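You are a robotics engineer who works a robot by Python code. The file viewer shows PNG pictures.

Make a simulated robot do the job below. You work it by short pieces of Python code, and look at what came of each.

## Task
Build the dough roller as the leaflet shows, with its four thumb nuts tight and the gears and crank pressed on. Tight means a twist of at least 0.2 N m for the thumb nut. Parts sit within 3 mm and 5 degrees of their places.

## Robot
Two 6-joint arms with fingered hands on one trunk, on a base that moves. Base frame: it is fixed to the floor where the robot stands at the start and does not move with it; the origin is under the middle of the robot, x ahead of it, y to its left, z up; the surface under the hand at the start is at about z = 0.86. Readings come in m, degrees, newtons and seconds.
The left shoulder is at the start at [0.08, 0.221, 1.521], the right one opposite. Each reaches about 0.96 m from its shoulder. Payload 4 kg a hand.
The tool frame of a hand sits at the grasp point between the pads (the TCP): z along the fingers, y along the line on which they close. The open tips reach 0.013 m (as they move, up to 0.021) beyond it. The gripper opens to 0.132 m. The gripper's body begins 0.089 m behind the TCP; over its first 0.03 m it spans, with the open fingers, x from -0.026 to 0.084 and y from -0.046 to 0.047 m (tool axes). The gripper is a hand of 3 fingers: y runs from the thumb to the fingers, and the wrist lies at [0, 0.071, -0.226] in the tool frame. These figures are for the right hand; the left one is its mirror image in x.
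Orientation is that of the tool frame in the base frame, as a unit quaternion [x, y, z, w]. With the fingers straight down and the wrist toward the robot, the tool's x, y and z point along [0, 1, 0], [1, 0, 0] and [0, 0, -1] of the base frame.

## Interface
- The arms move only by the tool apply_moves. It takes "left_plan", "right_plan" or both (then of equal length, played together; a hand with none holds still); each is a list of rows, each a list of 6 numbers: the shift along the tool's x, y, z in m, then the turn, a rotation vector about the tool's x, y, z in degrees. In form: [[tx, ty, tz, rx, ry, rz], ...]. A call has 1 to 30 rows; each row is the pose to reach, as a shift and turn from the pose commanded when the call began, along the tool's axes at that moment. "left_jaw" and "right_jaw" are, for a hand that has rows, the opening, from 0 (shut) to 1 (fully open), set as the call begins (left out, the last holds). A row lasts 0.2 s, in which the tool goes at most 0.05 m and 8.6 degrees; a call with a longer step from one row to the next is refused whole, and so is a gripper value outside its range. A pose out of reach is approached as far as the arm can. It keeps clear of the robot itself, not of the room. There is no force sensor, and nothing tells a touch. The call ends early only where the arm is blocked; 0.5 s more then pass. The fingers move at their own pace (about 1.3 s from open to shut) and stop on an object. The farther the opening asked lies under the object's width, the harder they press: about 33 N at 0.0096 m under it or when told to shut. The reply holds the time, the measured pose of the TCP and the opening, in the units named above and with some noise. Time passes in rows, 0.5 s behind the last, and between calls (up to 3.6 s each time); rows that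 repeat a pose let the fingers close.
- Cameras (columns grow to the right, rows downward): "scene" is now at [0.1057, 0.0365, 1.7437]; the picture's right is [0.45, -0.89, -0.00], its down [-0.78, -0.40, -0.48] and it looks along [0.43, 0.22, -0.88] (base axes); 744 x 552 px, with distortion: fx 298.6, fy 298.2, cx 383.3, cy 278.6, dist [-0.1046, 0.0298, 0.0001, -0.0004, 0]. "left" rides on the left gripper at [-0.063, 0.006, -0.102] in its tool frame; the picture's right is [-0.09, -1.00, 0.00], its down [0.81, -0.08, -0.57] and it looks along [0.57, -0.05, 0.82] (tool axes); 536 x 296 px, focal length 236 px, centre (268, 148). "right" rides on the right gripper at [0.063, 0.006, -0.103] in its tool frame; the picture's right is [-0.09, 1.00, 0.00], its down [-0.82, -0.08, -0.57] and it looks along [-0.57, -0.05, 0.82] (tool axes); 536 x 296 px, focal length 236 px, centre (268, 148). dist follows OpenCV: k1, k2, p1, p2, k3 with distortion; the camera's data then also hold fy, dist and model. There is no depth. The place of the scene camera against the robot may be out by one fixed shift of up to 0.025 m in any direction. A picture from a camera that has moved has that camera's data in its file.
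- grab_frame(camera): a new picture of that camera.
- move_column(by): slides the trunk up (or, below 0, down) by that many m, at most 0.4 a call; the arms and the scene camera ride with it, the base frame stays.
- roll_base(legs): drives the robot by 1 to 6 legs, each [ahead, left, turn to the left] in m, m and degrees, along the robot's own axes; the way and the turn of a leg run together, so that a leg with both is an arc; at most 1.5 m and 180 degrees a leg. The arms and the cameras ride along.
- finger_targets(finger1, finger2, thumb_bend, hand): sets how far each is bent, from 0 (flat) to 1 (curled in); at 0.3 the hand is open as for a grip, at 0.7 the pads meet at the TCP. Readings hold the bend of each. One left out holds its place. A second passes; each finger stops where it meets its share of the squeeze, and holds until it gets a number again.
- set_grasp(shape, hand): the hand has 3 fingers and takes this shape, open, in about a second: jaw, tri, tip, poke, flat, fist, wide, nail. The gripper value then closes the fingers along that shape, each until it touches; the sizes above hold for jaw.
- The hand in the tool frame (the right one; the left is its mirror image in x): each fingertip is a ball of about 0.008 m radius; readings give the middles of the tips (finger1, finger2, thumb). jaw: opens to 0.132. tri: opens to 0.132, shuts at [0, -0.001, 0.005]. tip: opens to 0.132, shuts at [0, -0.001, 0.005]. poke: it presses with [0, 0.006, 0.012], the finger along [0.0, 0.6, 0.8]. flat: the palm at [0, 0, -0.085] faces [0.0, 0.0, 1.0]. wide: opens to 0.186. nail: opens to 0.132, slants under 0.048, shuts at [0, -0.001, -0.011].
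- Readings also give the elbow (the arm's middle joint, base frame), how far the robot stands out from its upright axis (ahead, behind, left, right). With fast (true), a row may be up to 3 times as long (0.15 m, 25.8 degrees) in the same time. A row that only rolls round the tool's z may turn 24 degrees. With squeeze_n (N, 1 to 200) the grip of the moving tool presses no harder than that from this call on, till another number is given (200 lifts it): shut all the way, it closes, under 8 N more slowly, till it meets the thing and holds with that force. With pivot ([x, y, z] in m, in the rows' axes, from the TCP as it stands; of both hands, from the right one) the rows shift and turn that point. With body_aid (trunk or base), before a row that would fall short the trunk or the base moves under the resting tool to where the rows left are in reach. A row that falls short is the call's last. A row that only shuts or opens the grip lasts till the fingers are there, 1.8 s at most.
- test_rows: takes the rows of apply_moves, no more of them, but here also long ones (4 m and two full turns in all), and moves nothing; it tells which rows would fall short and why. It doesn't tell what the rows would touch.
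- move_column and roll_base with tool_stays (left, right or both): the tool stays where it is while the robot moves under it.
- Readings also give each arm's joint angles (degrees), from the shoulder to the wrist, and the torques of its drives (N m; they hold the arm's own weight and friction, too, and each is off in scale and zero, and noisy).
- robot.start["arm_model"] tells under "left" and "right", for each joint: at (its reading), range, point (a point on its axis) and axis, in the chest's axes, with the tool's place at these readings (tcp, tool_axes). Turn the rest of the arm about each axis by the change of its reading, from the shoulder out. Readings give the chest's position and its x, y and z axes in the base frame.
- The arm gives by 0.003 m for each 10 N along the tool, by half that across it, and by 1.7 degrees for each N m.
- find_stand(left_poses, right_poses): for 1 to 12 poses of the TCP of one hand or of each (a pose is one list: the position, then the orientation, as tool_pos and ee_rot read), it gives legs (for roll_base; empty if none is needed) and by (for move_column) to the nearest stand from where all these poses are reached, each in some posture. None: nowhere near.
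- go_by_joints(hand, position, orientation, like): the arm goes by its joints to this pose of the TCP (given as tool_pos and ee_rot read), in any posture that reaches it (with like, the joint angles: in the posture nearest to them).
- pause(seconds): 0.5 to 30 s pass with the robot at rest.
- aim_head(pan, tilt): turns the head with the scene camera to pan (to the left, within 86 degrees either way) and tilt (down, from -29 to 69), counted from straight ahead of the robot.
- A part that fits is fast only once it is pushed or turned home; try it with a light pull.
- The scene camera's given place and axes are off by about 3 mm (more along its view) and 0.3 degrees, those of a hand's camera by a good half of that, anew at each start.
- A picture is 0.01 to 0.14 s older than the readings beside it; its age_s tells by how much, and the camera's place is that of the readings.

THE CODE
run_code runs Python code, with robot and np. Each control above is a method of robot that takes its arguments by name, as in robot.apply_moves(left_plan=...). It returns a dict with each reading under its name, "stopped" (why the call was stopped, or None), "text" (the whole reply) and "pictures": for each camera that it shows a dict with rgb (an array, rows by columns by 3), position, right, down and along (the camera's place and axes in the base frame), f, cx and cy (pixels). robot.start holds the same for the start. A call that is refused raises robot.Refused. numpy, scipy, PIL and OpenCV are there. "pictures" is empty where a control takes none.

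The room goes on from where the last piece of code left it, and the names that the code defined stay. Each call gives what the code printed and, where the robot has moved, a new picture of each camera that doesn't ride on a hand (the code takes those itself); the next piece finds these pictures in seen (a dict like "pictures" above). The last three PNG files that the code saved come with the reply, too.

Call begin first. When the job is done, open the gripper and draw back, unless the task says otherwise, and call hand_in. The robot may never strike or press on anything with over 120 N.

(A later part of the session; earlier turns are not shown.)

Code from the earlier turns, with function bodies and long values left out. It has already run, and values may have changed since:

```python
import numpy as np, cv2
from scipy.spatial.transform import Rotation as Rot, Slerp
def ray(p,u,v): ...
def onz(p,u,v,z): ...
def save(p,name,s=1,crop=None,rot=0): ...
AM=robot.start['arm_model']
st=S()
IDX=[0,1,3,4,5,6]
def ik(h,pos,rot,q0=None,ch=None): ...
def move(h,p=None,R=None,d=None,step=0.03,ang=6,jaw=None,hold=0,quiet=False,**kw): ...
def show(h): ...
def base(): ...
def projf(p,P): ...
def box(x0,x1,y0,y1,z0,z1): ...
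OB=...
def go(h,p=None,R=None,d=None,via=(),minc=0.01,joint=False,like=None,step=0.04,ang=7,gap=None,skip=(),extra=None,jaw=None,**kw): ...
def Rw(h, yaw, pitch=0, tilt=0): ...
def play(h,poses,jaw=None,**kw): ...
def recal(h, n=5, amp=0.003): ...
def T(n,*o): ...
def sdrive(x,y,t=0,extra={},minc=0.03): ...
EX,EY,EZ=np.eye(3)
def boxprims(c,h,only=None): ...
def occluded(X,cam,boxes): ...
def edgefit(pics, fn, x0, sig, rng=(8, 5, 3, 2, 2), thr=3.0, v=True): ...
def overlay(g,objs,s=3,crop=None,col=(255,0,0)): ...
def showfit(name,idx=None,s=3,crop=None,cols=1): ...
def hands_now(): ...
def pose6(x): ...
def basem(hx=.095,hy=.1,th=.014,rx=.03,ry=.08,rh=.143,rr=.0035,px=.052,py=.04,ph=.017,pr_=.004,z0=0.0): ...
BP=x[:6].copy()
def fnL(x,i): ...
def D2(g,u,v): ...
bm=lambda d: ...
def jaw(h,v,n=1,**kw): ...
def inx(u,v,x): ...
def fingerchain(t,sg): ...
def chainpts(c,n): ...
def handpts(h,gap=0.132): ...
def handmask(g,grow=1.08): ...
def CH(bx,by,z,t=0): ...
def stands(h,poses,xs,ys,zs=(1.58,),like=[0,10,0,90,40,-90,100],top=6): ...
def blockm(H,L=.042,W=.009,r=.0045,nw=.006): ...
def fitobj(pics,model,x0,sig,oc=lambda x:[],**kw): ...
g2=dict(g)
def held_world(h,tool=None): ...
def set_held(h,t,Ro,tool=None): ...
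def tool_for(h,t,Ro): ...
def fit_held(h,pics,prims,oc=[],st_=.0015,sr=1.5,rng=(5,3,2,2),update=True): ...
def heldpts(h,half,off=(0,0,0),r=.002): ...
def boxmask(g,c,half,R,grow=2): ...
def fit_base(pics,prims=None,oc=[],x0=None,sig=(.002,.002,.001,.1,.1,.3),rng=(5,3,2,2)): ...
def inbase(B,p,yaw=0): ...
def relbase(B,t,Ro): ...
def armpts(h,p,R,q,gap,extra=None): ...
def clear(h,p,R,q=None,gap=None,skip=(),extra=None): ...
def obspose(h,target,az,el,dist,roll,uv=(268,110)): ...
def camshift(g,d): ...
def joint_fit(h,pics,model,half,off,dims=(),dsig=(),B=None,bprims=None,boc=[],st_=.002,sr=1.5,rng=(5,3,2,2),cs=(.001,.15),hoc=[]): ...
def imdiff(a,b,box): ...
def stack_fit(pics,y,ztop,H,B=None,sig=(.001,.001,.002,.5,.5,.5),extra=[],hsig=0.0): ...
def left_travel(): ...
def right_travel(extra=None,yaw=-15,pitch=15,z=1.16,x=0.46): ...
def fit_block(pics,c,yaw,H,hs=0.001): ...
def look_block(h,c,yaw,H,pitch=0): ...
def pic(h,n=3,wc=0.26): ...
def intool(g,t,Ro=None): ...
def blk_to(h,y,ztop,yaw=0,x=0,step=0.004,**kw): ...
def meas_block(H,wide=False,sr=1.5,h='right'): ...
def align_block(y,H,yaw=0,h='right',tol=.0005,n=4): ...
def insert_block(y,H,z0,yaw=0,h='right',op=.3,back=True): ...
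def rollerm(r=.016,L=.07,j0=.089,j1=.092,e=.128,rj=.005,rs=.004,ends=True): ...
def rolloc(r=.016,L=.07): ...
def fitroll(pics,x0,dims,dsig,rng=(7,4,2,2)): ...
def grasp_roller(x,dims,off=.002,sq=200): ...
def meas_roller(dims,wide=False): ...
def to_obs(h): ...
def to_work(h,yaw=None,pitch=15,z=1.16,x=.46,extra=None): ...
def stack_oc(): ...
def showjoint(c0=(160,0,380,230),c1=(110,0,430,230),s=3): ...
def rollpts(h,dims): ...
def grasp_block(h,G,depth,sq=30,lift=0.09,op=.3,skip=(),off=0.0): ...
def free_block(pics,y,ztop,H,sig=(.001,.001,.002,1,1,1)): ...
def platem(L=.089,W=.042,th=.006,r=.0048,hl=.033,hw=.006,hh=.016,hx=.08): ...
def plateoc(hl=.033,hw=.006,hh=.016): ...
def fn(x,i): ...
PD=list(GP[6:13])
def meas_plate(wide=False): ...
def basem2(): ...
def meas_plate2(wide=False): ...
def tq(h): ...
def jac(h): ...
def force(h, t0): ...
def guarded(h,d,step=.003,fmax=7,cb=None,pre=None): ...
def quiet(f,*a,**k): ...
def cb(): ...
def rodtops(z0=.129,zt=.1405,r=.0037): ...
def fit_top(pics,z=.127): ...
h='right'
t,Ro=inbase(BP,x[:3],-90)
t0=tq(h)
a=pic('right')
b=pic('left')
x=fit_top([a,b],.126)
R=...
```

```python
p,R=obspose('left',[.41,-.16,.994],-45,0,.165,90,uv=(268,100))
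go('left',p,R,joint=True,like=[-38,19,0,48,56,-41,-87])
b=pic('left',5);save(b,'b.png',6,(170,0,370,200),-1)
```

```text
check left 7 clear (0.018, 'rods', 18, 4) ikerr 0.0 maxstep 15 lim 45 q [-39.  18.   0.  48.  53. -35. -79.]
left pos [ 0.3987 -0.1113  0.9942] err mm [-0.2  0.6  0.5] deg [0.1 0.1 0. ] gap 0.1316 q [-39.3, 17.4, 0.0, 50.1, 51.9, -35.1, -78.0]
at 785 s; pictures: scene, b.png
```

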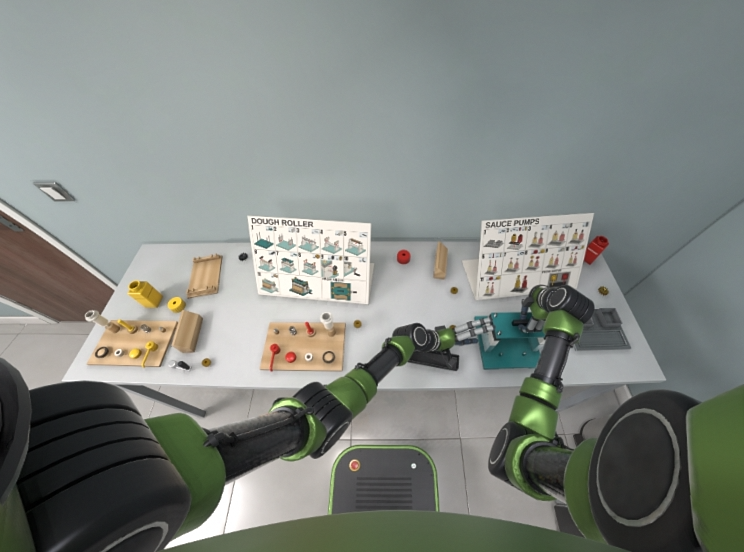

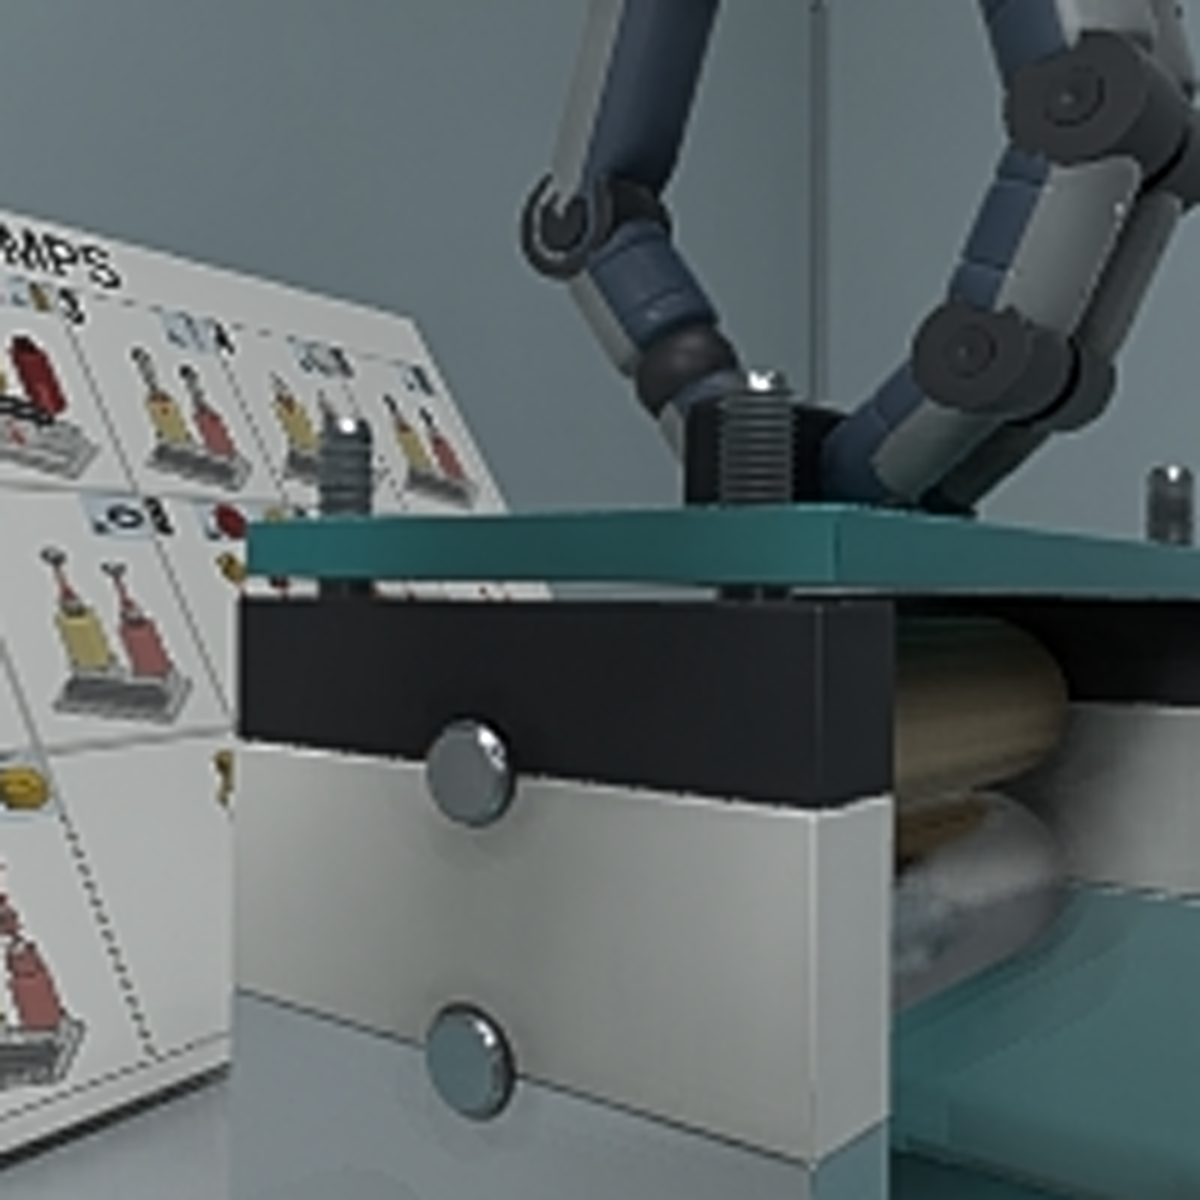

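```python
def uvrot(j,i,s,crop):  # pixel in a picture saved with rot=-1
    H=(crop[3]-crop[1])*s;return crop[0]+(i+.5)/s-.5,crop[1]+(H-1-j+.5)/s-.5
RB,tB=pose6(BP)
def zat(g,uv,xy):
    o=RB.inv().apply(g['position']-tB);r=RB.inv().apply(ray(g,*uv));k=(np.array(xy)-o[:2])@r[:2]/(r[:2]@r[:2]);return ((o+k*r)*1e3).round(1)
cr=(170,0,370,200)
for n,(j,i),xy in [('cap top F',(822,600),(-.042,.089)),('cap bot F',(820,810),(-.042,.089)),('white bot F',(815,1165),(-.042,.089)),('plate bot F',(835,588),(-.042,.089)),('plate top F',(835,508),(-.042,.089)),
  ('cap top B',(238,598),(.042,.089)),('cap bot B',(238,738),(.042,.089)),('white bot B',(236,988),(.042,.089)),('plate bot B',(248,575),(.042,.089)),('plate top B',(248,520),(.042,.089)),('rod F',(758,370),(-.03,.08)),('rod B',(346,416),(.03,.08)),('up',(468,775),(0,.091)),('low',(468,1062),(0,.091)),('Rcap bot',(1150,706),(-.01,-.071)),('Rrod',(1170,463),(.03,-.08))]:
    print(n,zat(b,uvrot(j,i,6,cr),xy))
save(b,'b.png',6,(200,0,330,150),-1)
g=dict(b);g['rgb']=(255*(b['rgb']/255.)**.5).astype(np.uint8);save(g,'c.png',6,(200,0,330,200),-1)
```

```text
cap top F [-40.4  89.7 117.2]
cap bot F [-40.4  89.8  97. ]
white bot F [-40.1  89.9  62.8]
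plate bot F [-41.5  89.2 118.4]
plate top F [-41.5  89.2 126. ]
cap top B [ 42.7  89.8 116.7]
cap bot B [42.7 89.7 97.5]
white bot B [42.8 89.9 63.1]
plate bot B [ 41.8  88.8 119.9]
plate top B [ 41.8  88.8 127.4]
rod F [-29.   80.5 141.5]
rod B [ 30.9  80.8 141.5]
up [ 1.  91.8 96.6]
low [ 0.8 91.7 63.4]
Rcap bot [-26.9 -75.3  96.8]
Rrod [-25.6 -93.4 143.1]
at 785 s; pictures: b.png, c.png
```

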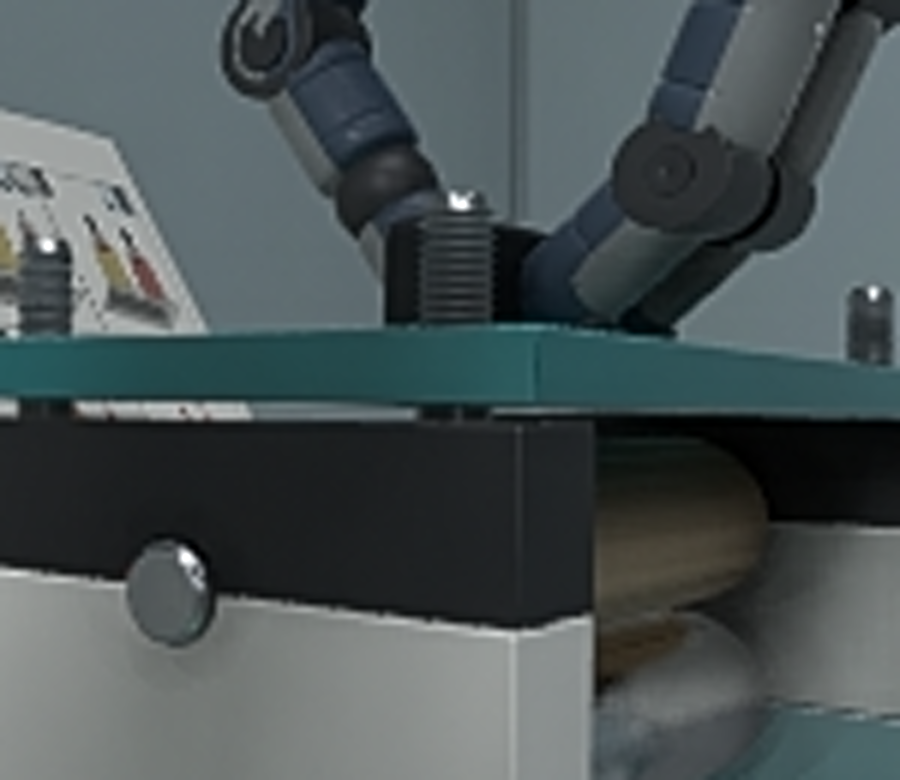

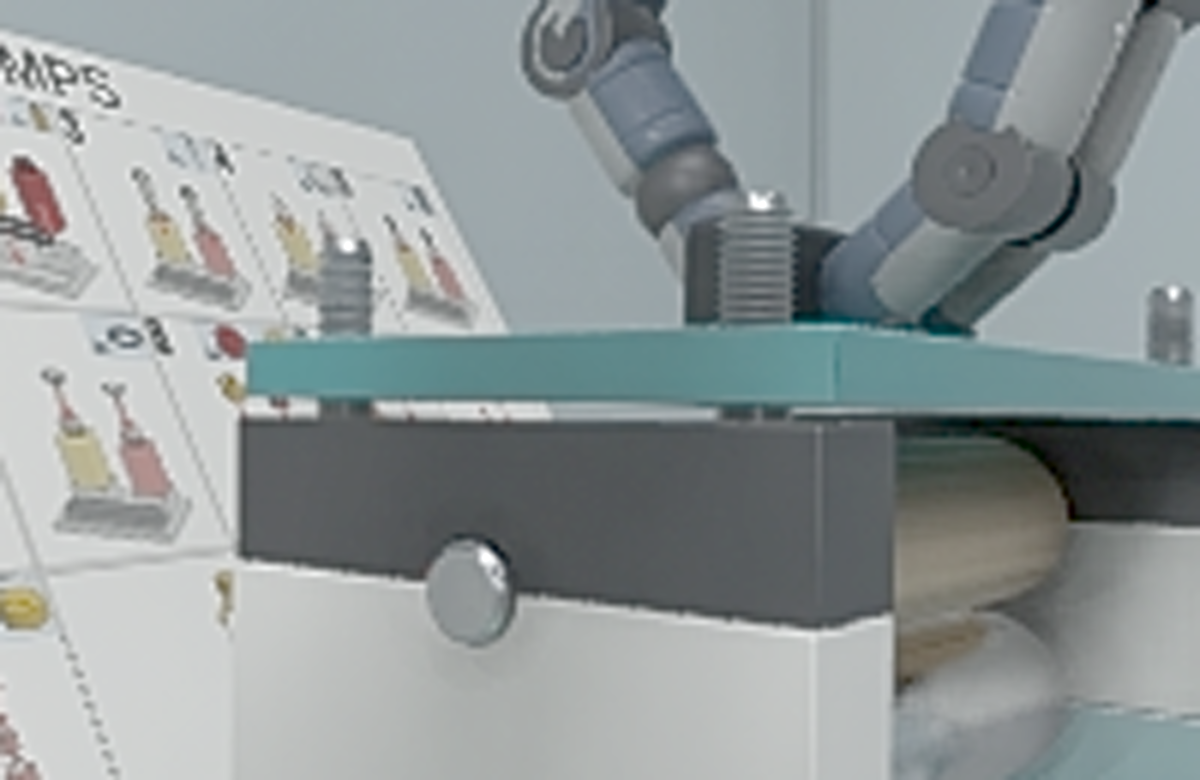

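```python
h='right';p0,R0=st.cmd[h];t0=tq(h)
ps=[]
for k in range(16):
    a_=k*np.pi/4;ps+= [(p0+[.0009*np.cos(a_),.0009*np.sin(a_),-.0015*min(1,k/6)],R0)]
ps+=[(p0+[0,0,-.0015],R0)]*2
play(h,ps);print(force(h,t0));show(h)
b=pic('left',5);g=dict(b);g['rgb']=(255*(b['rgb']/255.)**.5).astype(np.uint8);save(g,'c.png',6,(200,0,330,200),-1)
```

```text
[-0.2414  0.5361 -0.2391]
right pos [ 0.4239 -0.2413  1.0155] err mm [ 1.1 -0.1  0. ] deg [ 0.  -0.3 -0.5] gap 0.0094 q [29.2, 2.8, 0.0, 99.7, 19.9, -67.2, 149.0]
at 789 s; pictures: scene, c.png
```

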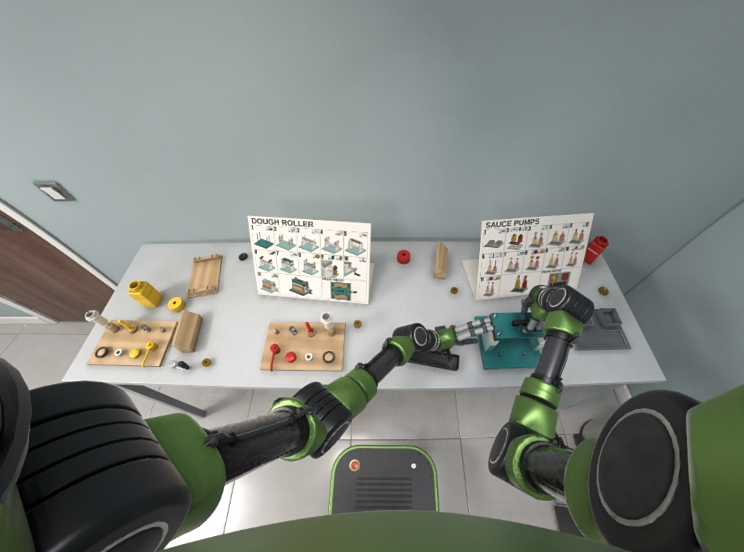

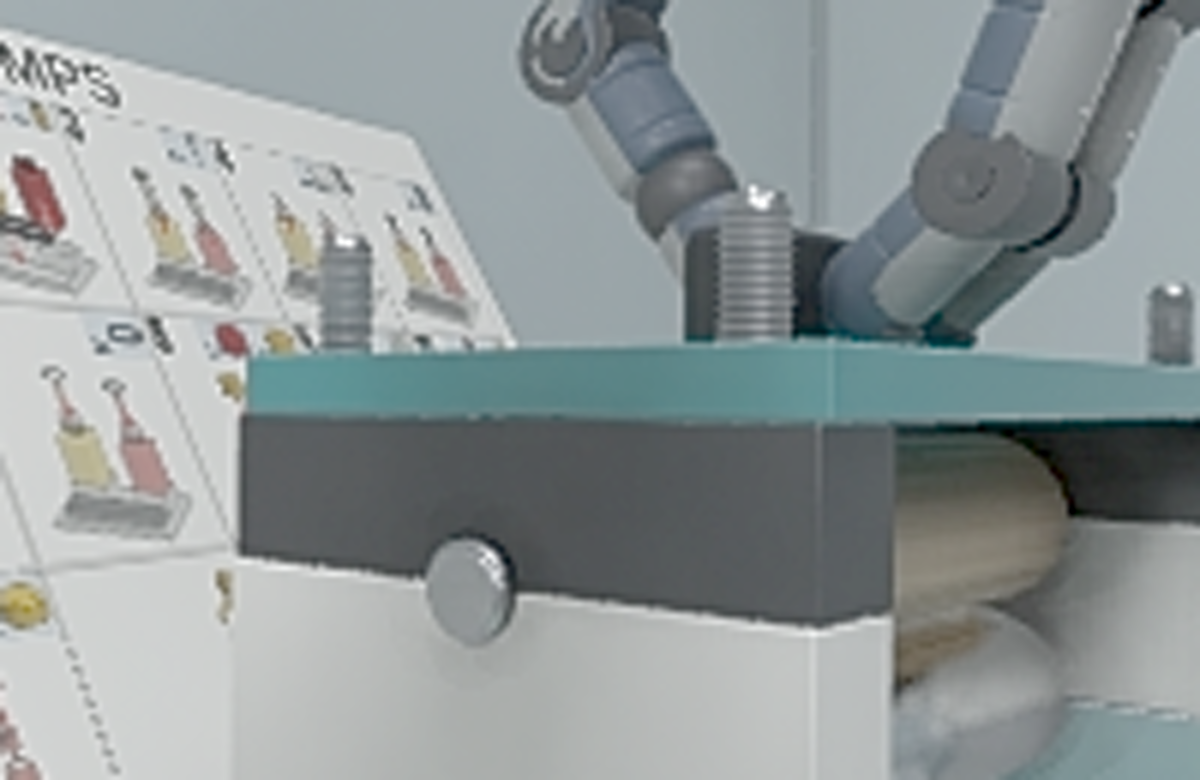

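```python
def plate_edge(b):
    RB,tB=pose6(BP)
    def fn(x,i):
        R=RB*Rot.from_rotvec(np.radians(x[3:6]))*Rot.from_euler('z',-90,degrees=True);t=tB+RB.apply(x[:3])
        P=[p for p in boxprims([0,0,-.004],[.089,.042,.004]) if abs(p[1][2]-p[2][2])<1e-9]
        return b,[(P,R,t,[])]
    x=edgefit([b],fn,[0,0,.126,0,0,0],[.001,.001,.002,1,1,.1],rng=(4,2,2));print((x[:3]*1e3).round(1),x[3:].round(2),'L,R top',round(x[2]*1e3+80*np.radians(x[3]),1),round(x[2]*1e3-80*np.radians(x[3]),1));return x
plate_edge(b)
p0,R0=st.cmd[h]
ps=[]
for k in range(16):
    a_=k*np.pi/4;ps+= [(p0+[.0009*np.cos(a_),.0009*np.sin(a_),-.0015*min(1,k/6)],Rot.from_euler('z',.3*np.sin(k*np.pi/3),degrees=True)*R0)]
ps+=[(p0+[0,0,-.0015],R0)]*2
play(h,ps);print(force(h,t0));show(h)
b=pic('left',5);plate_edge(b);g=dict(b);g['rgb']=(255*(b['rgb']/255.)**.5).astype(np.uint8);save(g,'c.png',5,(200,0,330,230),-1)
```

```text
fit n 91 median px 0.19 inl 0.96
[  0.8  -0.1 124.9] [-0.05 -0.27 -0.  ] L,R top 124.9 125.0
[0.9117 0.3555 2.8105]
right pos [ 0.4239 -0.2414  1.0151] err mm [ 1.  -0.2  1.1] deg [-0.  -0.2 -0.1] gap 0.0102 q [29.2, 2.9, 0.0, 99.5, 20.0, -67.3, 148.6]
fit n 90 median px 0.15 inl 0.96
[  0.7  -0.2 125. ] [-0.04 -0.21 -0.  ] L,R top 124.9 125.0
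at 792 s; pictures: scene, c.png
```

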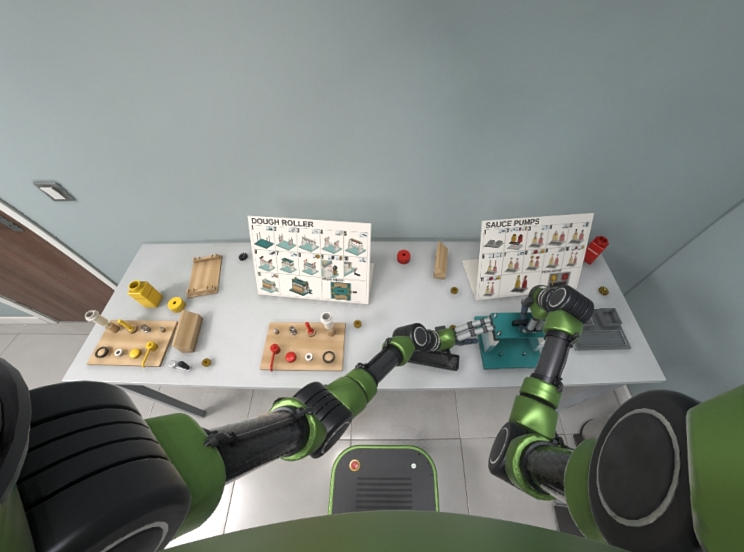

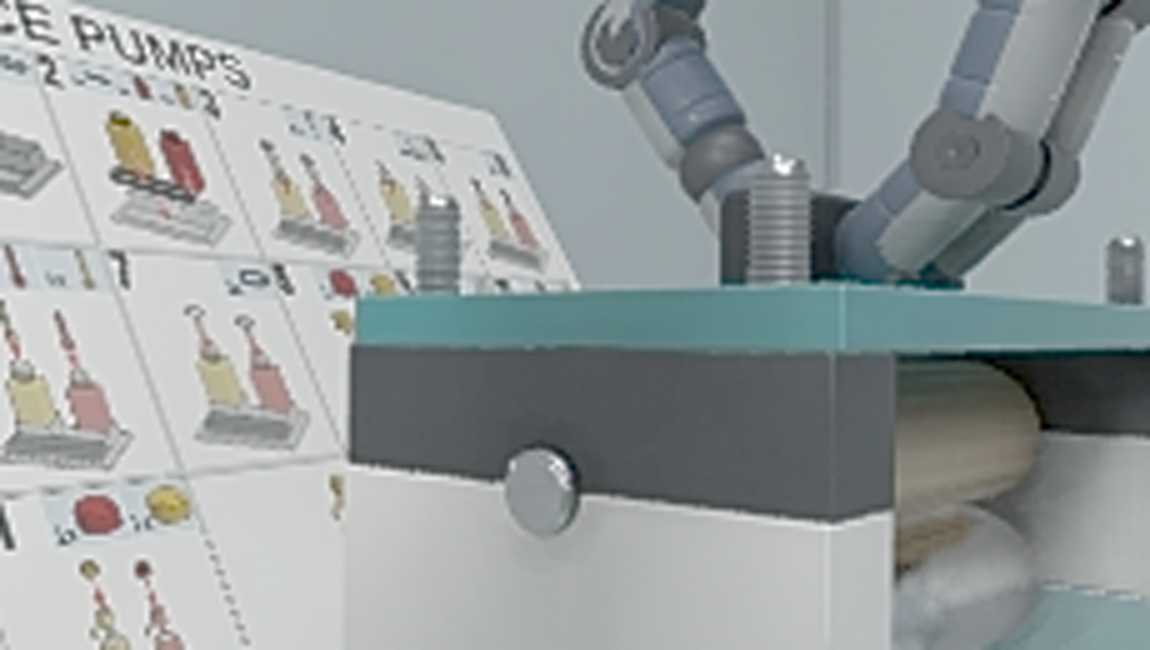

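```python
move(h,d=[0,0,.001],quiet=True);jaw(h,.27);move(h,d=[0,0,.025],step=.008,quiet=True);move(h,d=[0,0,.04],step=.02)
b=pic('left',5);plate_edge(b)
PD[2]=.008
STK={.08:.117,-.08:.117}
# left camera on the near nut
for az,el in((-45,15),(-45,25),(-30,25),(-40,35)):
  for dist in (.14,.17):
    p,R=obspose('left',[.47,-.06,.87],az,el,dist,90,uv=(268,60))
    q,e=ik('left',p,R);print(az,el,dist,p,round(e,1),q.round(0),clear('left',p,R,q))
save(b,'b.png',2,None,-1)
```

```text
right pos [ 0.4229 -0.2421  1.0813] err mm [ 0.1 -0.9  1.3] deg [-0.1 -0.2 -0.1] gap 0.0358 q [29.2, 4.8, 0.0, 108.5, 18.8, -77.5, 152.4]
fit n 102 median px 0.19 inl 0.98
[  0.6  -0.2 124.8] [ 0.05 -0.08 -0.  ] L,R top 124.9 124.8
-45 15 0.14 [ 0.492  -0.0224  0.8727] 43.8 [-28.  35.   0.  12.  46. -32. -82.] (-0.013, 'table', 22)
-45 15 0.17 [0.4802 0.0042 0.8799] 28.5 [-25.  34.   0.  12.  50. -35. -90.] (-0.013, 'table', 22)
-45 25 0.14 [ 0.4925 -0.0228  0.8745] 39.7 [-28.  37.   0.  12.  35. -38. -69.] (-0.013, 'table', 22)
-45 25 0.17 [0.4819 0.0026 0.8864] 22.0 [-25.  37.   0.  12.  38. -42. -76.] (-0.013, 'table', 22)
-30 25 0.14 [ 0.4821 -0.0183  0.8745] 16.0 [-30.  35.   0.  12.  40. -32. -61.] (-0.016, 'drip', 28)
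-30 25 0.17 [0.4653 0.0035 0.8864] 0.0 [-28.  27.   0.  27.  39. -40. -61.] (-0.013, 'table', 22)
-40 35 0.14 [ 0.4899 -0.0216  0.8763] 32.5 [-29.  39.   0.  12.  29. -45. -56.] (-0.013, 'table', 22)
-40 35 0.17 [0.479  0.0012 0.8924] 12.5 [-26.  39.   0.  12.  31. -49. -62.] (-0.012, 'table', 21)
at 796 s; pictures: scene, b.png
```

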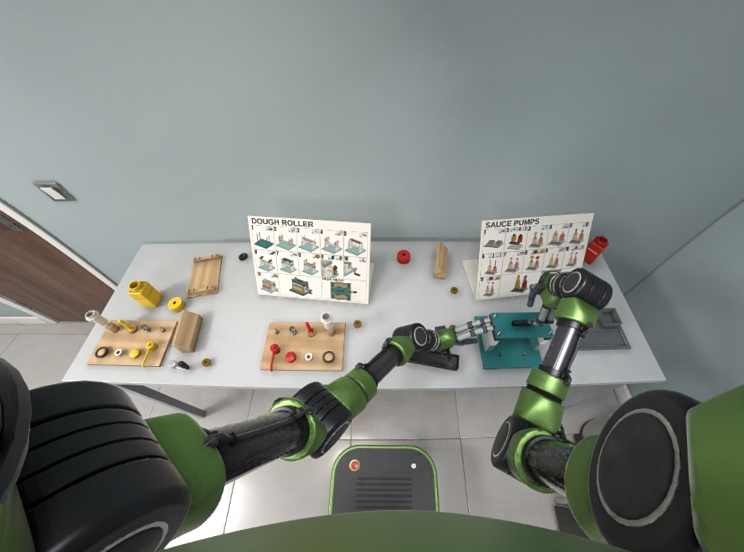

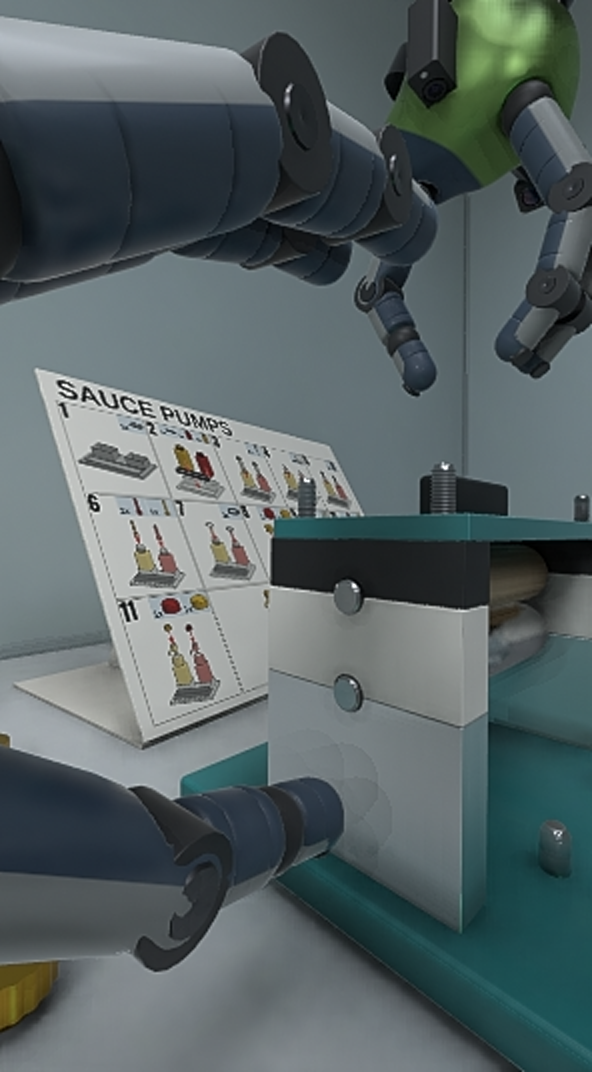

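```python
def yawrange(h,p,ch,y0=-60,stp=10,mg=4,like=[13,-3,0,100,30,-80,110]):
    rg=np.array(AM[h]['range']);q0,e=ik(h,p,Rw(h,y0),like,ch)
    if e>1: return None
    out=[];Q=[q0]
    for sg in(1,-1):
        q=q0;y=y0
        while abs(y-y0)<400:
            q1,e=ik(h,p,Rw(h,y+sg*stp),q,ch)
            if e>1 or np.minimum(q1-rg[:,0],rg[:,1]-q1)[IDX].min()<mg or np.abs(q1-q).max()>35 or q1[3]<25 or q1[1]<-20:break
            q=q1;y+=sg*stp;Q.append(q)
        out.append(y)
    Q=np.array(Q);return out,Q.min(0).round(0).astype(int).tolist(),Q.max(0).round(0).astype(int).tolist()
import time;t_=time.time()
for cz in(1.58,1.5):
  for bx in(-.28,-.2,-.12,-.05):
    for by in(-.25,0,.18):
        print(cz,bx,by,yawrange('right',[.4227,-.2413,1.022],CH(bx,by,cz),y0=-40-by*100))
print(time.time()-t_)
```

```text
1.58 -0.28 -0.25 ([-15.0, -55.0], [-19, 37, 0, 32, 14, -62, 106], [-15, 47, 0, 49, 39, -49, 158])
1.58 -0.28 0 ([0, -80], [3, 28, 0, 29, 10, -86, 76], [8, 48, 0, 64, 40, -54, 164])
1.58 -0.28 0.18 ([-38.0, -98.0], [19, 35, 0, 25, 9, -70, 91], [24, 50, 0, 54, 41, -50, 166])
1.58 -0.2 -0.25 ([55.0, -55.0], [-21, 22, 0, 28, 10, -102, 52], [-16, 48, 0, 74, 40, -57, 164])
1.58 -0.2 0 ([20, -80], [4, 15, 0, 58, 10, -108, 67], [10, 32, 0, 85, 40, -61, 164])
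1.58 -0.2 0.18 ([22.0, -98.0], [22, 20, 0, 30, 10, -108, 44], [27, 47, 0, 77, 40, -58, 164])
1.58 -0.12 -0.25 ([45.0, -45.0], [-24, 11, 0, 67, 15, -109, 72], [-19, 26, 0, 90, 40, -64, 156])
1.58 -0.12 0 ([10, -80], [5, 2, 0, 83, 10, -110, 80], [11, 16, 0, 101, 41, -64, 164])
1.58 -0.12 0.18 ([-8.0, -98.0], [26, 9, 0, 72, 13, -109, 76], [31, 23, 0, 93, 40, -64, 160])
1.58 -0.05 -0.25 ([35.0, -45.0], [-28, 1, 0, 87, 12, -106, 86], [-21, 13, 0, 102, 41, -65, 161])
1.58 -0.05 0 ([0, -80], [6, -8, 0, 99, 11, -108, 89], [13, 4, 0, 112, 41, -65, 163])
1.58 -0.05 0.18 ([-18.0, -98.0], [30, -1, 0, 89, 15, -110, 83], [36, 12, 0, 104, 41, -66, 156])
1.5 -0.28 -0.25 ([15.0, -55.0], [-19, 36, 0, 33, 12, -88, 87], [-14, 53, 0, 64, 40, -62, 162])
1.5 -0.28 0 ([30, -80], [3, 29, 0, 31, 9, -109, 57], [8, 54, 0, 77, 40, -67, 166])
1.5 -0.28 0.18 ([-18.0, -98.0], [19, 34, 0, 36, 8, -92, 84], [24, 52, 0, 68, 40, -63, 168])
1.5 -0.2 -0.25 ([35.0, -55.0], [-21, 24, 0, 60, 9, -109, 81], [-16, 39, 0, 85, 41, -70, 166])
1.5 -0.2 0 ([0, -80], [4, 17, 0, 78, 9, -108, 93], [10, 28, 0, 96, 42, -73, 167])
1.5 -0.2 0.18 ([-8.0, -98.0], [22, 22, 0, 64, 9, -110, 82], [27, 37, 0, 88, 41, -71, 166])
1.5 -0.12 -0.25 ([25.0, -45.0], [-24, 13, 0, 85, 14, -108, 98], [-19, 24, 0, 100, 42, -76, 160])
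1.5 -0.12 0 ([-10, -80], [5, 5, 0, 99, 10, -108, 105], [11, 14, 0, 111, 43, -77, 167])
1.5 -0.12 0.18 ([-28.0, -98.0], [26, 11, 0, 89, 12, -108, 101], [31, 21, 0, 103, 42, -76, 163])
1.5 -0.05 -0.25 ([25.0, -45.0], [-28, 4, 0, 100, 11, -110, 103], [-21, 14, 0, 112, 43, -78, 164])
1.5 -0.05 0 ([-20, -80], [6, -5, 0, 114, 10, -106, 113], [13, 3, 0, 122, 42, -79, 166])
1.5 -0.05 0.18 ([-38.0, -98.0], [30, 2, 0, 104, 14, -108, 108], [36, 11, 0, 114, 42, -79, 160])
6.90313458442688
at 796 s; pictures: none, as the robot has not moved
```

```python
m=AM['right'];O=np.array(m['tool_axes']).T
print('q7 axis in tool',O.T@np.array(m['axis'][6]),'pt',O.T@(np.array(m['point'][6])-m['tcp']))
rg=np.array(AM['right']['range'])
for cz in(1.585,1.55):
  for r in(.56,.58,.60,.62,.64,.66):
    ch=CH(.4227-r,-.2413+.221,cz);q=np.array([0,20,0,70,30,-70,150.]);out=[]
    for y in range(-60,271,15):
        if q[6]<-150 :break
        q,e=ik('right',[.4227,-.2413,1.022],Rw('right',y),q,ch);out.append((y,int(q[5]),int(q[3]),int(q[6]),'x' if e>1 else ''))
    print(cz,r,'minq6',min(o[1] for o in out),'minq4',min(o[2] for o in out),'bad yaws',[o[0] for o in out if o[4]],'last',out[-1])
```

```text
q7 axis in tool [ 0.     -0.6428  0.766 ] pt [ 0.0001  0.0257 -0.1719]
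1.585 0.56 minq6 -114 minq4 73 bad yaws [30, 45, 60, 75, 90, 105, 120, 135, 150] last (255, -63, 96, -160, '')
1.585 0.58 minq6 -114 minq4 2 bad yaws [30, 45, 60, 75, 90, 105, 120, 135, 150, 165, 180, 195, 210, 225, 240, 255] last (255, -53, 2, -151, 'x')
1.585 0.6 minq6 -114 minq4 16 bad yaws [45, 60, 75, 90, 105, 120, 135] last (255, -62, 88, -160, '')
1.585 0.62 minq6 -114 minq4 20 bad yaws [45, 60, 75, 90, 105, 120, 135] last (255, -60, 84, -160, '')
1.585 0.64 minq6 -114 minq4 24 bad yaws [] last (255, -59, 80, -160, '')
1.585 0.66 minq6 -106 minq4 2 bad yaws [60, 75, 90, 105, 120, 150, 165, 180, 195, 210, 225, 240, 255] last (255, -43, 2, -150, 'x')
1.55 0.56 minq6 -114 minq4 82 bad yaws [30, 45, 60, 75, 90, 105, 120, 135, 150] last (255, -69, 101, -162, '')
1.55 0.58 minq6 -114 minq4 75 bad yaws [30, 45, 60, 75, 90, 105, 120, 135, 150] last (255, -68, 97, -161, '')
1.55 0.6 minq6 -114 minq4 2 bad yaws [30, 45, 60, 75, 90, 105, 120, 135, 150, 165, 180, 195, 210, 225, 240, 255] last (255, -56, 2, -153, 'x')
1.55 0.62 minq6 -114 minq4 2 bad yaws [30, 45, 60, 75, 90, 105, 120, 135, 150, 165, 180, 195, 210, 225, 240, 255] last (255, -54, 2, -153, 'x')
1.55 0.64 minq6 -114 minq4 14 bad yaws [45, 60, 75, 90, 105, 120, 135] last (255, -65, 85, -161, '')
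1.55 0.66 minq6 -114 minq4 18 bad yaws [60, 75, 105, 120] last (255, -63, 80, -161, '')
at 796 s; pictures: none, as the robot has not moved
```

```python
OB['rods']=box(.380,.466,-.331,-.151,.86,1.02)
OB['base']=box(.327,.518,-.342,-.141,.86,.877)
go('left',d=[-.03,.04,.03],minc=.01)
b_=base();R=obspose('left',[0,0,0],-30,0,.2,90)[1]
go('left',[b_[0]+0.50,b_[1]+0.22,1.19],R,joint=True,like=[-10,0,0,105,0,-50,0])
go('right',d=[0,0,.04])
go('right',[b_[0]+.48,b_[1]-.30,1.14],Rw('right',-40,10))
sdrive(-.11,0.02)
go('right',[.47,-.06,.97],Rw('right',-20,0),via=[([.47,-.06,1.10],Rw('right',-20,0))],jaw=.4)
recal('right');a=pic('right');save(a,'a.png',3,(130,0,410,200))
```

```text
check left 2 clear (0.047, 'rods', 18, 0) ikerr 0.0 maxstep 10 lim 58 q [-37.   7.   0.  69.  45. -42. -69.]
left pos [ 0.3676 -0.0713  1.0241] err mm [-1.3  0.6  0.4] deg [0.2 0.2 0.2] gap 0.1316 q [-37.8, 6.0, 0.0, 71.3, 43.4, -42.8, -67.8]
check left 15 clear (0.061, 'rpump', 28, 7) ikerr 0.0 maxstep 5 lim 13 q [  33.    0.    0.  106.   52. -102.  -86.]
left pos [0.4207 0.3969 1.1924] err mm [-1.9 -0.1  2.4] deg [0.  0.  0.1] gap 0.1316 q [33.1, -1.0, 0.0, 107.6, 51.9, -102.9, -86.0]
check right 1 clear (0.086, 'rods', 0, 0) ikerr 0.0 maxstep 6 lim 17 q [ 29.   8.   0. 112.  18. -84. 155.]
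right pos [ 0.4238 -0.2412  1.121 ] err mm [0.9 0.  1. ] deg [-0.1 -0.2 -0.1] gap 0.0358 q [29.3, 7.2, 0.0, 112.6, 18.6, -83.6, 154.3]
check right 8 clear (0.088, 'rods', 9, 0) ikerr 0.0 maxstep 5 lim 18 q [ 18.   0.   0. 124.  33. -97. 120.]
right pos [ 0.4033 -0.1219  1.1404] err mm [0.7 1.1 0.4] deg [-0.2 -0.3 -0.1] gap 0.0358 q [18.3, -0.3, 0.0, 124.4, 33.6, -97.0, 120.2]
drive clear (0.098, 'rpump', 18, 'left')
base [-0.1072  0.0235  0.    ]
check right 10 clear (0.029, 'rods', 4, 9) ikerr 0.0 maxstep 7 lim 19 q [ -8.  15.   0.  76.  36. -73. 113.]
right pos [ 0.4688 -0.0643  0.9707] err mm [-1.2 -4.3  0.7] deg [-0.1  0.1  0.2] gap 0.0524 q [-8.1, 14.7, 0.0, 76.9, 36.2, -73.5, 113.4]
recal right 10 [-1.42 -4.32 -0.64] [-0.03 -0.01  0.15]
at 812 s; pictures: scene, a.png
```

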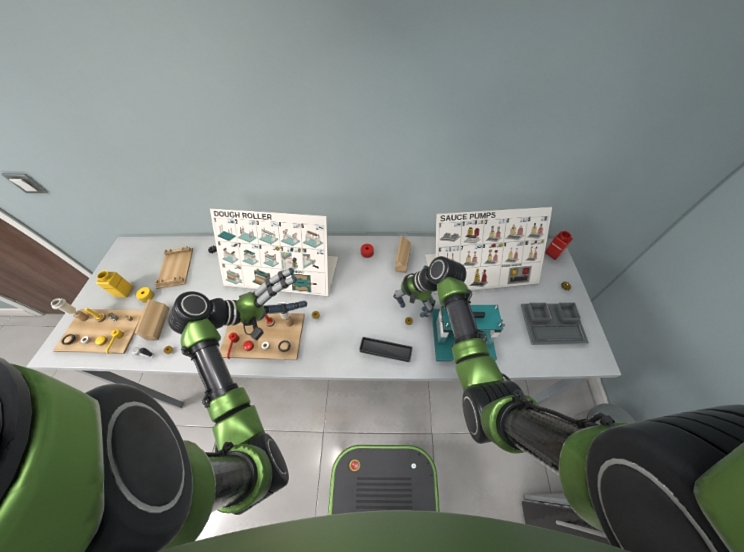

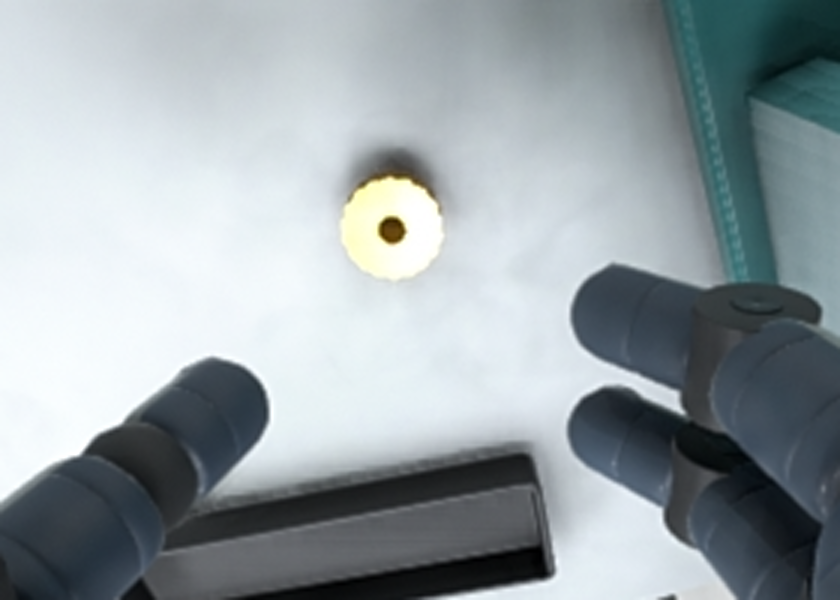

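```python
h='right';P=[a];c=onz(a,130+392/3,228/3,.877);print(c)
go(h,c+[-.02,0,.05],Rw(h,-20,0),minc=.004);P.append(pic(h))
go(h,c+[.035,-.005,.045],Rw(h,-20,0),minc=.004);P.append(pic(h))
def nutm(r=.0138,rb=.0038,H=None):
    P=[('circ',[0,0,0],EZ,r),('circ',[0,0,0],EZ,rb)]
    if H: P+=[('rim',[0,0,-H],-EZ,r)]
    return P
x=fitobj(P,lambda d:nutm(*d),np.r_[c,0,0,0,.0138,.0038],[.003,.003,.003,0,0,0,.001,.001],rng=(6,4,2,2));print(x,st.fit['sd'])
ims=[]
for g in P:
    u,v=projf(g,x[:3])[0].astype(int);ims.append(cv2.resize(g['rgb'][max(0,v-40):max(0,v-40)+80,u-40:u+40],None,fx=6,fy=6,interpolation=cv2.INTER_CUBIC))
save(np.hstack(ims),'a.png');showfit('b.png',None,2,(150,0,390,296),3)
```

```text
[ 0.4707 -0.0581  0.877 ]
check right 2 clear (0.027, 'rods', 4, 0) ikerr 0.0 maxstep 4 lim 45 q [ -9.  14.   0.  71.  37. -67. 110.]
right pos [ 0.4507 -0.0596  0.927 ] err mm [ 0.  -1.5  0. ] deg [-0.1  0.   0.2] gap 0.0524 q [-9.3, 12.8, 0.0, 72.3, 37.2, -67.5, 110.3]
check right 2 clear (0.028, 'rods', 4, 0) ikerr 0.0 maxstep 9 lim 49 q [ -8.  24.   0.  55.  39. -64. 105.]
right pos [ 0.5076 -0.0642  0.9216] err mm [ 1.9 -1.1 -0.4] deg [ 0.4  0.2 -0.1] gap 0.0524 q [-7.4, 23.2, 0.0, 56.4, 39.6, -64.5, 105.0]
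fit n 162 median px 0.31 inl 0.83
[ 0.4703 -0.0581  0.8754  0.      0.      0.      0.0136  0.0039] [0.0002 0.0001 0.0004 0.     0.     0.     0.0001 0.0001]
at 814 s; pictures: scene, a.png, b.png
```

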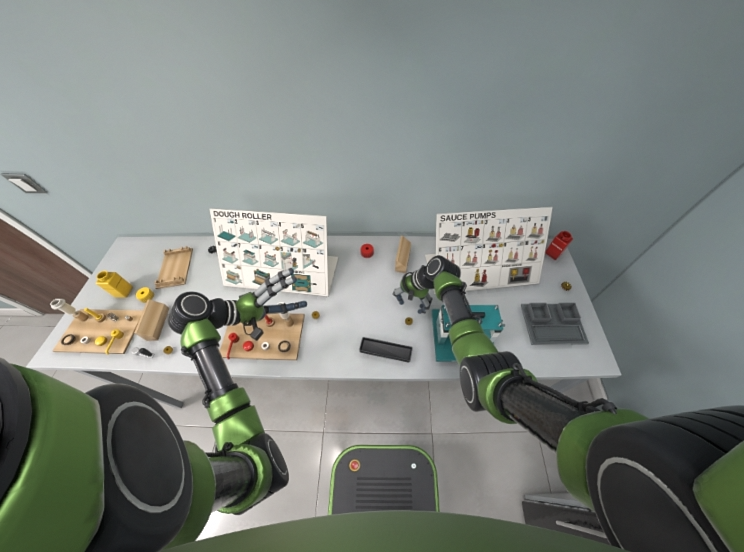

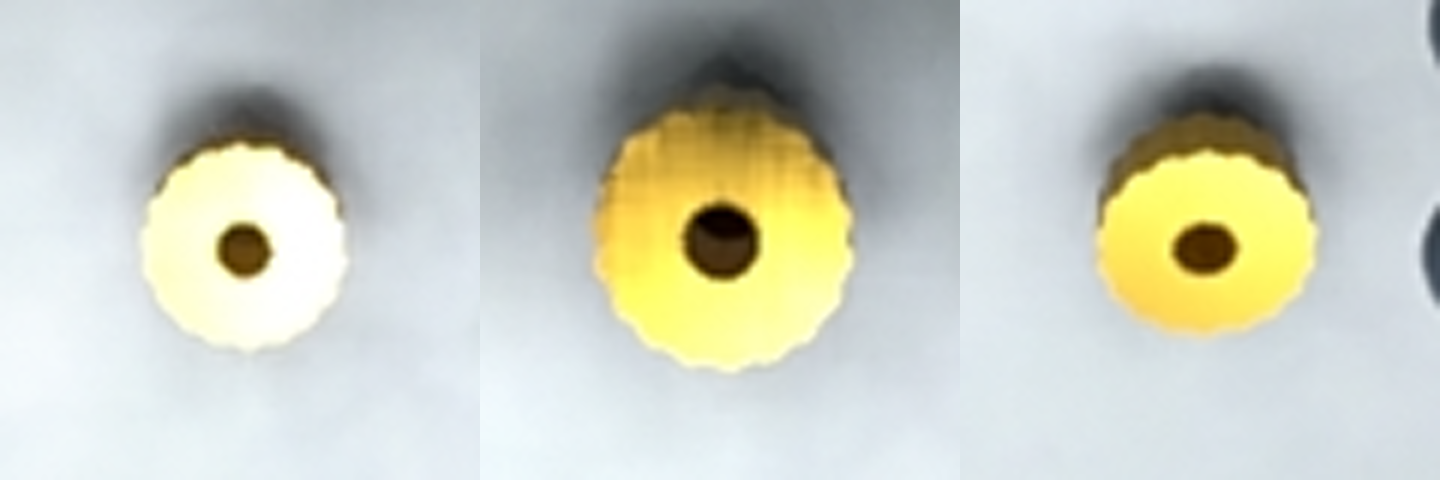

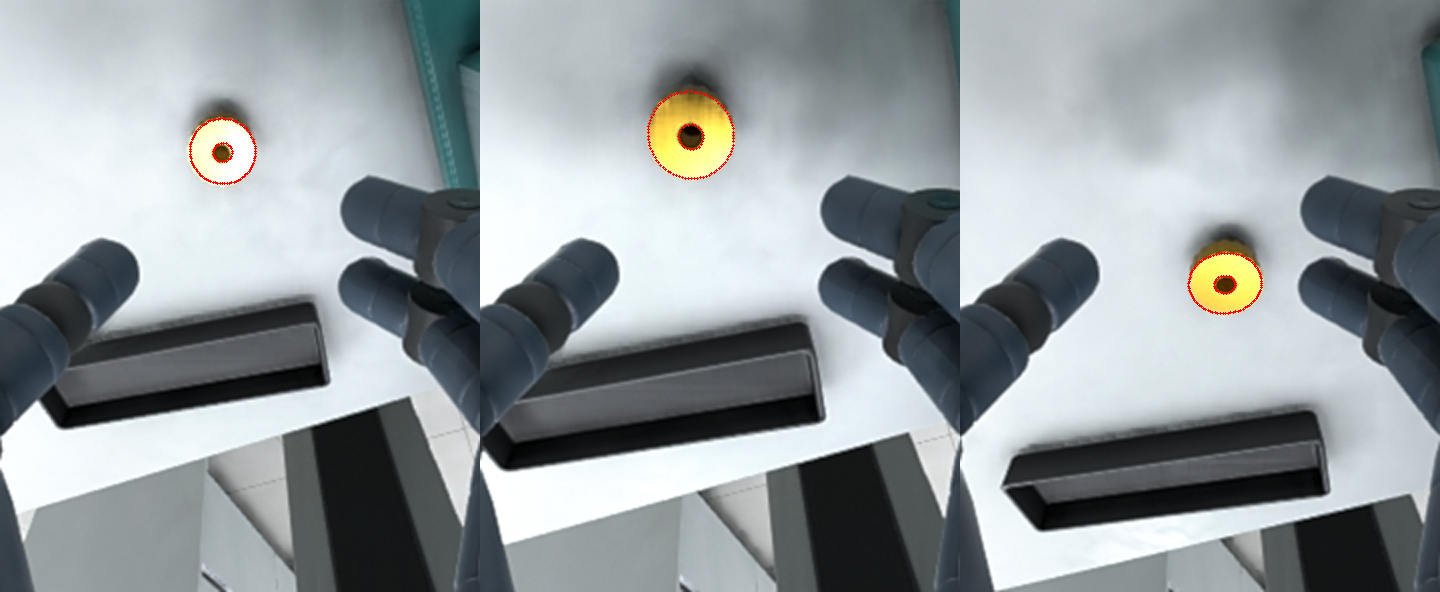

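```python
N1=x[:3].copy()
R=Rw(h,-20,-20)
go(h,N1+Rot.from_euler('z',-20,degrees=True).apply([.035,0,.022]),R,via=[(N1+[.04,-.01,.05],R)],minc=.004);g=pic(h,5)
u,v=projf(g,N1)[0].astype(int);print(u,v)
x=fitobj(P[2:]+[g],lambda d:nutm(*d),np.r_[N1,0,0,0,.0136,.0039,.009],[.001,.001,.001,0,0,0,.0005,.0005,.002],rng=(3,2,2));print(x,st.fit['sd'])
g2=dict(g);g2['rgb']=(255*(g['rgb']/255.)**.6).astype(np.uint8)
save(np.hstack([cv2.resize(g2['rgb'][v-40:v+40,u-40:u+40],None,fx=8,fy=8,interpolation=cv2.INTER_CUBIC),overlay(*st.fit['fn'](x,1),8,(u-40,v-40,u+40,v+40))]),'a.png')
```

```text
check right 4 clear (0.019, 'table', 0, 3) ikerr 16.1 maxstep 18 lim 10 q [ -4.  45.   0.  12.  50. -62.  95.]
Traceback (most recent call last):
  File "code117", line 3, in <module>
    go(h,N1+Rot.from_euler('z',-20,degrees=True).apply([.035,0,.022]),R,via=[(N1+[.04,-.01,.05],R)],minc=.004);g=pic(h,5)
    ~~^^^^^^^^^^^^^^^^^^^^^^^^^^^^^^^^^^^^^^^^^^^^^^^^^^^^^^^^^^^^^^^^^^^^^^^^^^^^^^^^^^^^^^^^^^^^^^^^^^^^^^^^
AssertionError: unsafe path
at 814 s; pictures: none, as the robot has not moved
```

```python
R=Rw(h,-20,-5)
go(h,N1+Rot.from_euler('z',-20,degrees=True).apply([.05,0.02,.018]),R,minc=.004);g=pic(h,5)
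u,v=projf(g,N1)[0].astype(int);print(u,v)
x=fitobj(P[2:]+[g],lambda d:nutm(*d),np.r_[N1,0,0,0,.0136,.0039,.009],[.001,.001,.001,0,0,0,.0005,.0005,.002],rng=(3,2,2));print(x,st.fit['sd'])
g2=dict(g);g2['rgb']=(255*(g['rgb']/255.)**.6).astype(np.uint8)
save(np.hstack([cv2.resize(g2['rgb'][v-40:v+40,u-40:u+40],None,fx=8,fy=8,interpolation=cv2.INTER_CUBIC),overlay(*st.fit['fn'](x,1),8,(u-40,v-40,u+40,v+40))]),'a.png')
```

```text
check right 1 clear (0.017, 'table', 0, 0) ikerr 0.0 maxstep 34 lim 21 q [ -7.  39.   0.  23.  47. -56.  94.]
right pos [ 0.5262 -0.0558  0.8932] err mm [ 2.1  0.6 -0.2] deg [ 0.4  0.4 -0.1] gap 0.0524 q [-6.9, 38.2, 0.0, 25.0, 46.7, -56.6, 94.6]
304 175
fit n 146 median px 0.37 inl 0.76
[ 0.4699 -0.0579  0.8749  0.      0.      0.      0.0136  0.0039  0.0097] [0.0003 0.0001 0.0003 0.     0.     0.     0.0001 0.0001 0.0003]
at 815 s; pictures: scene, a.png
```

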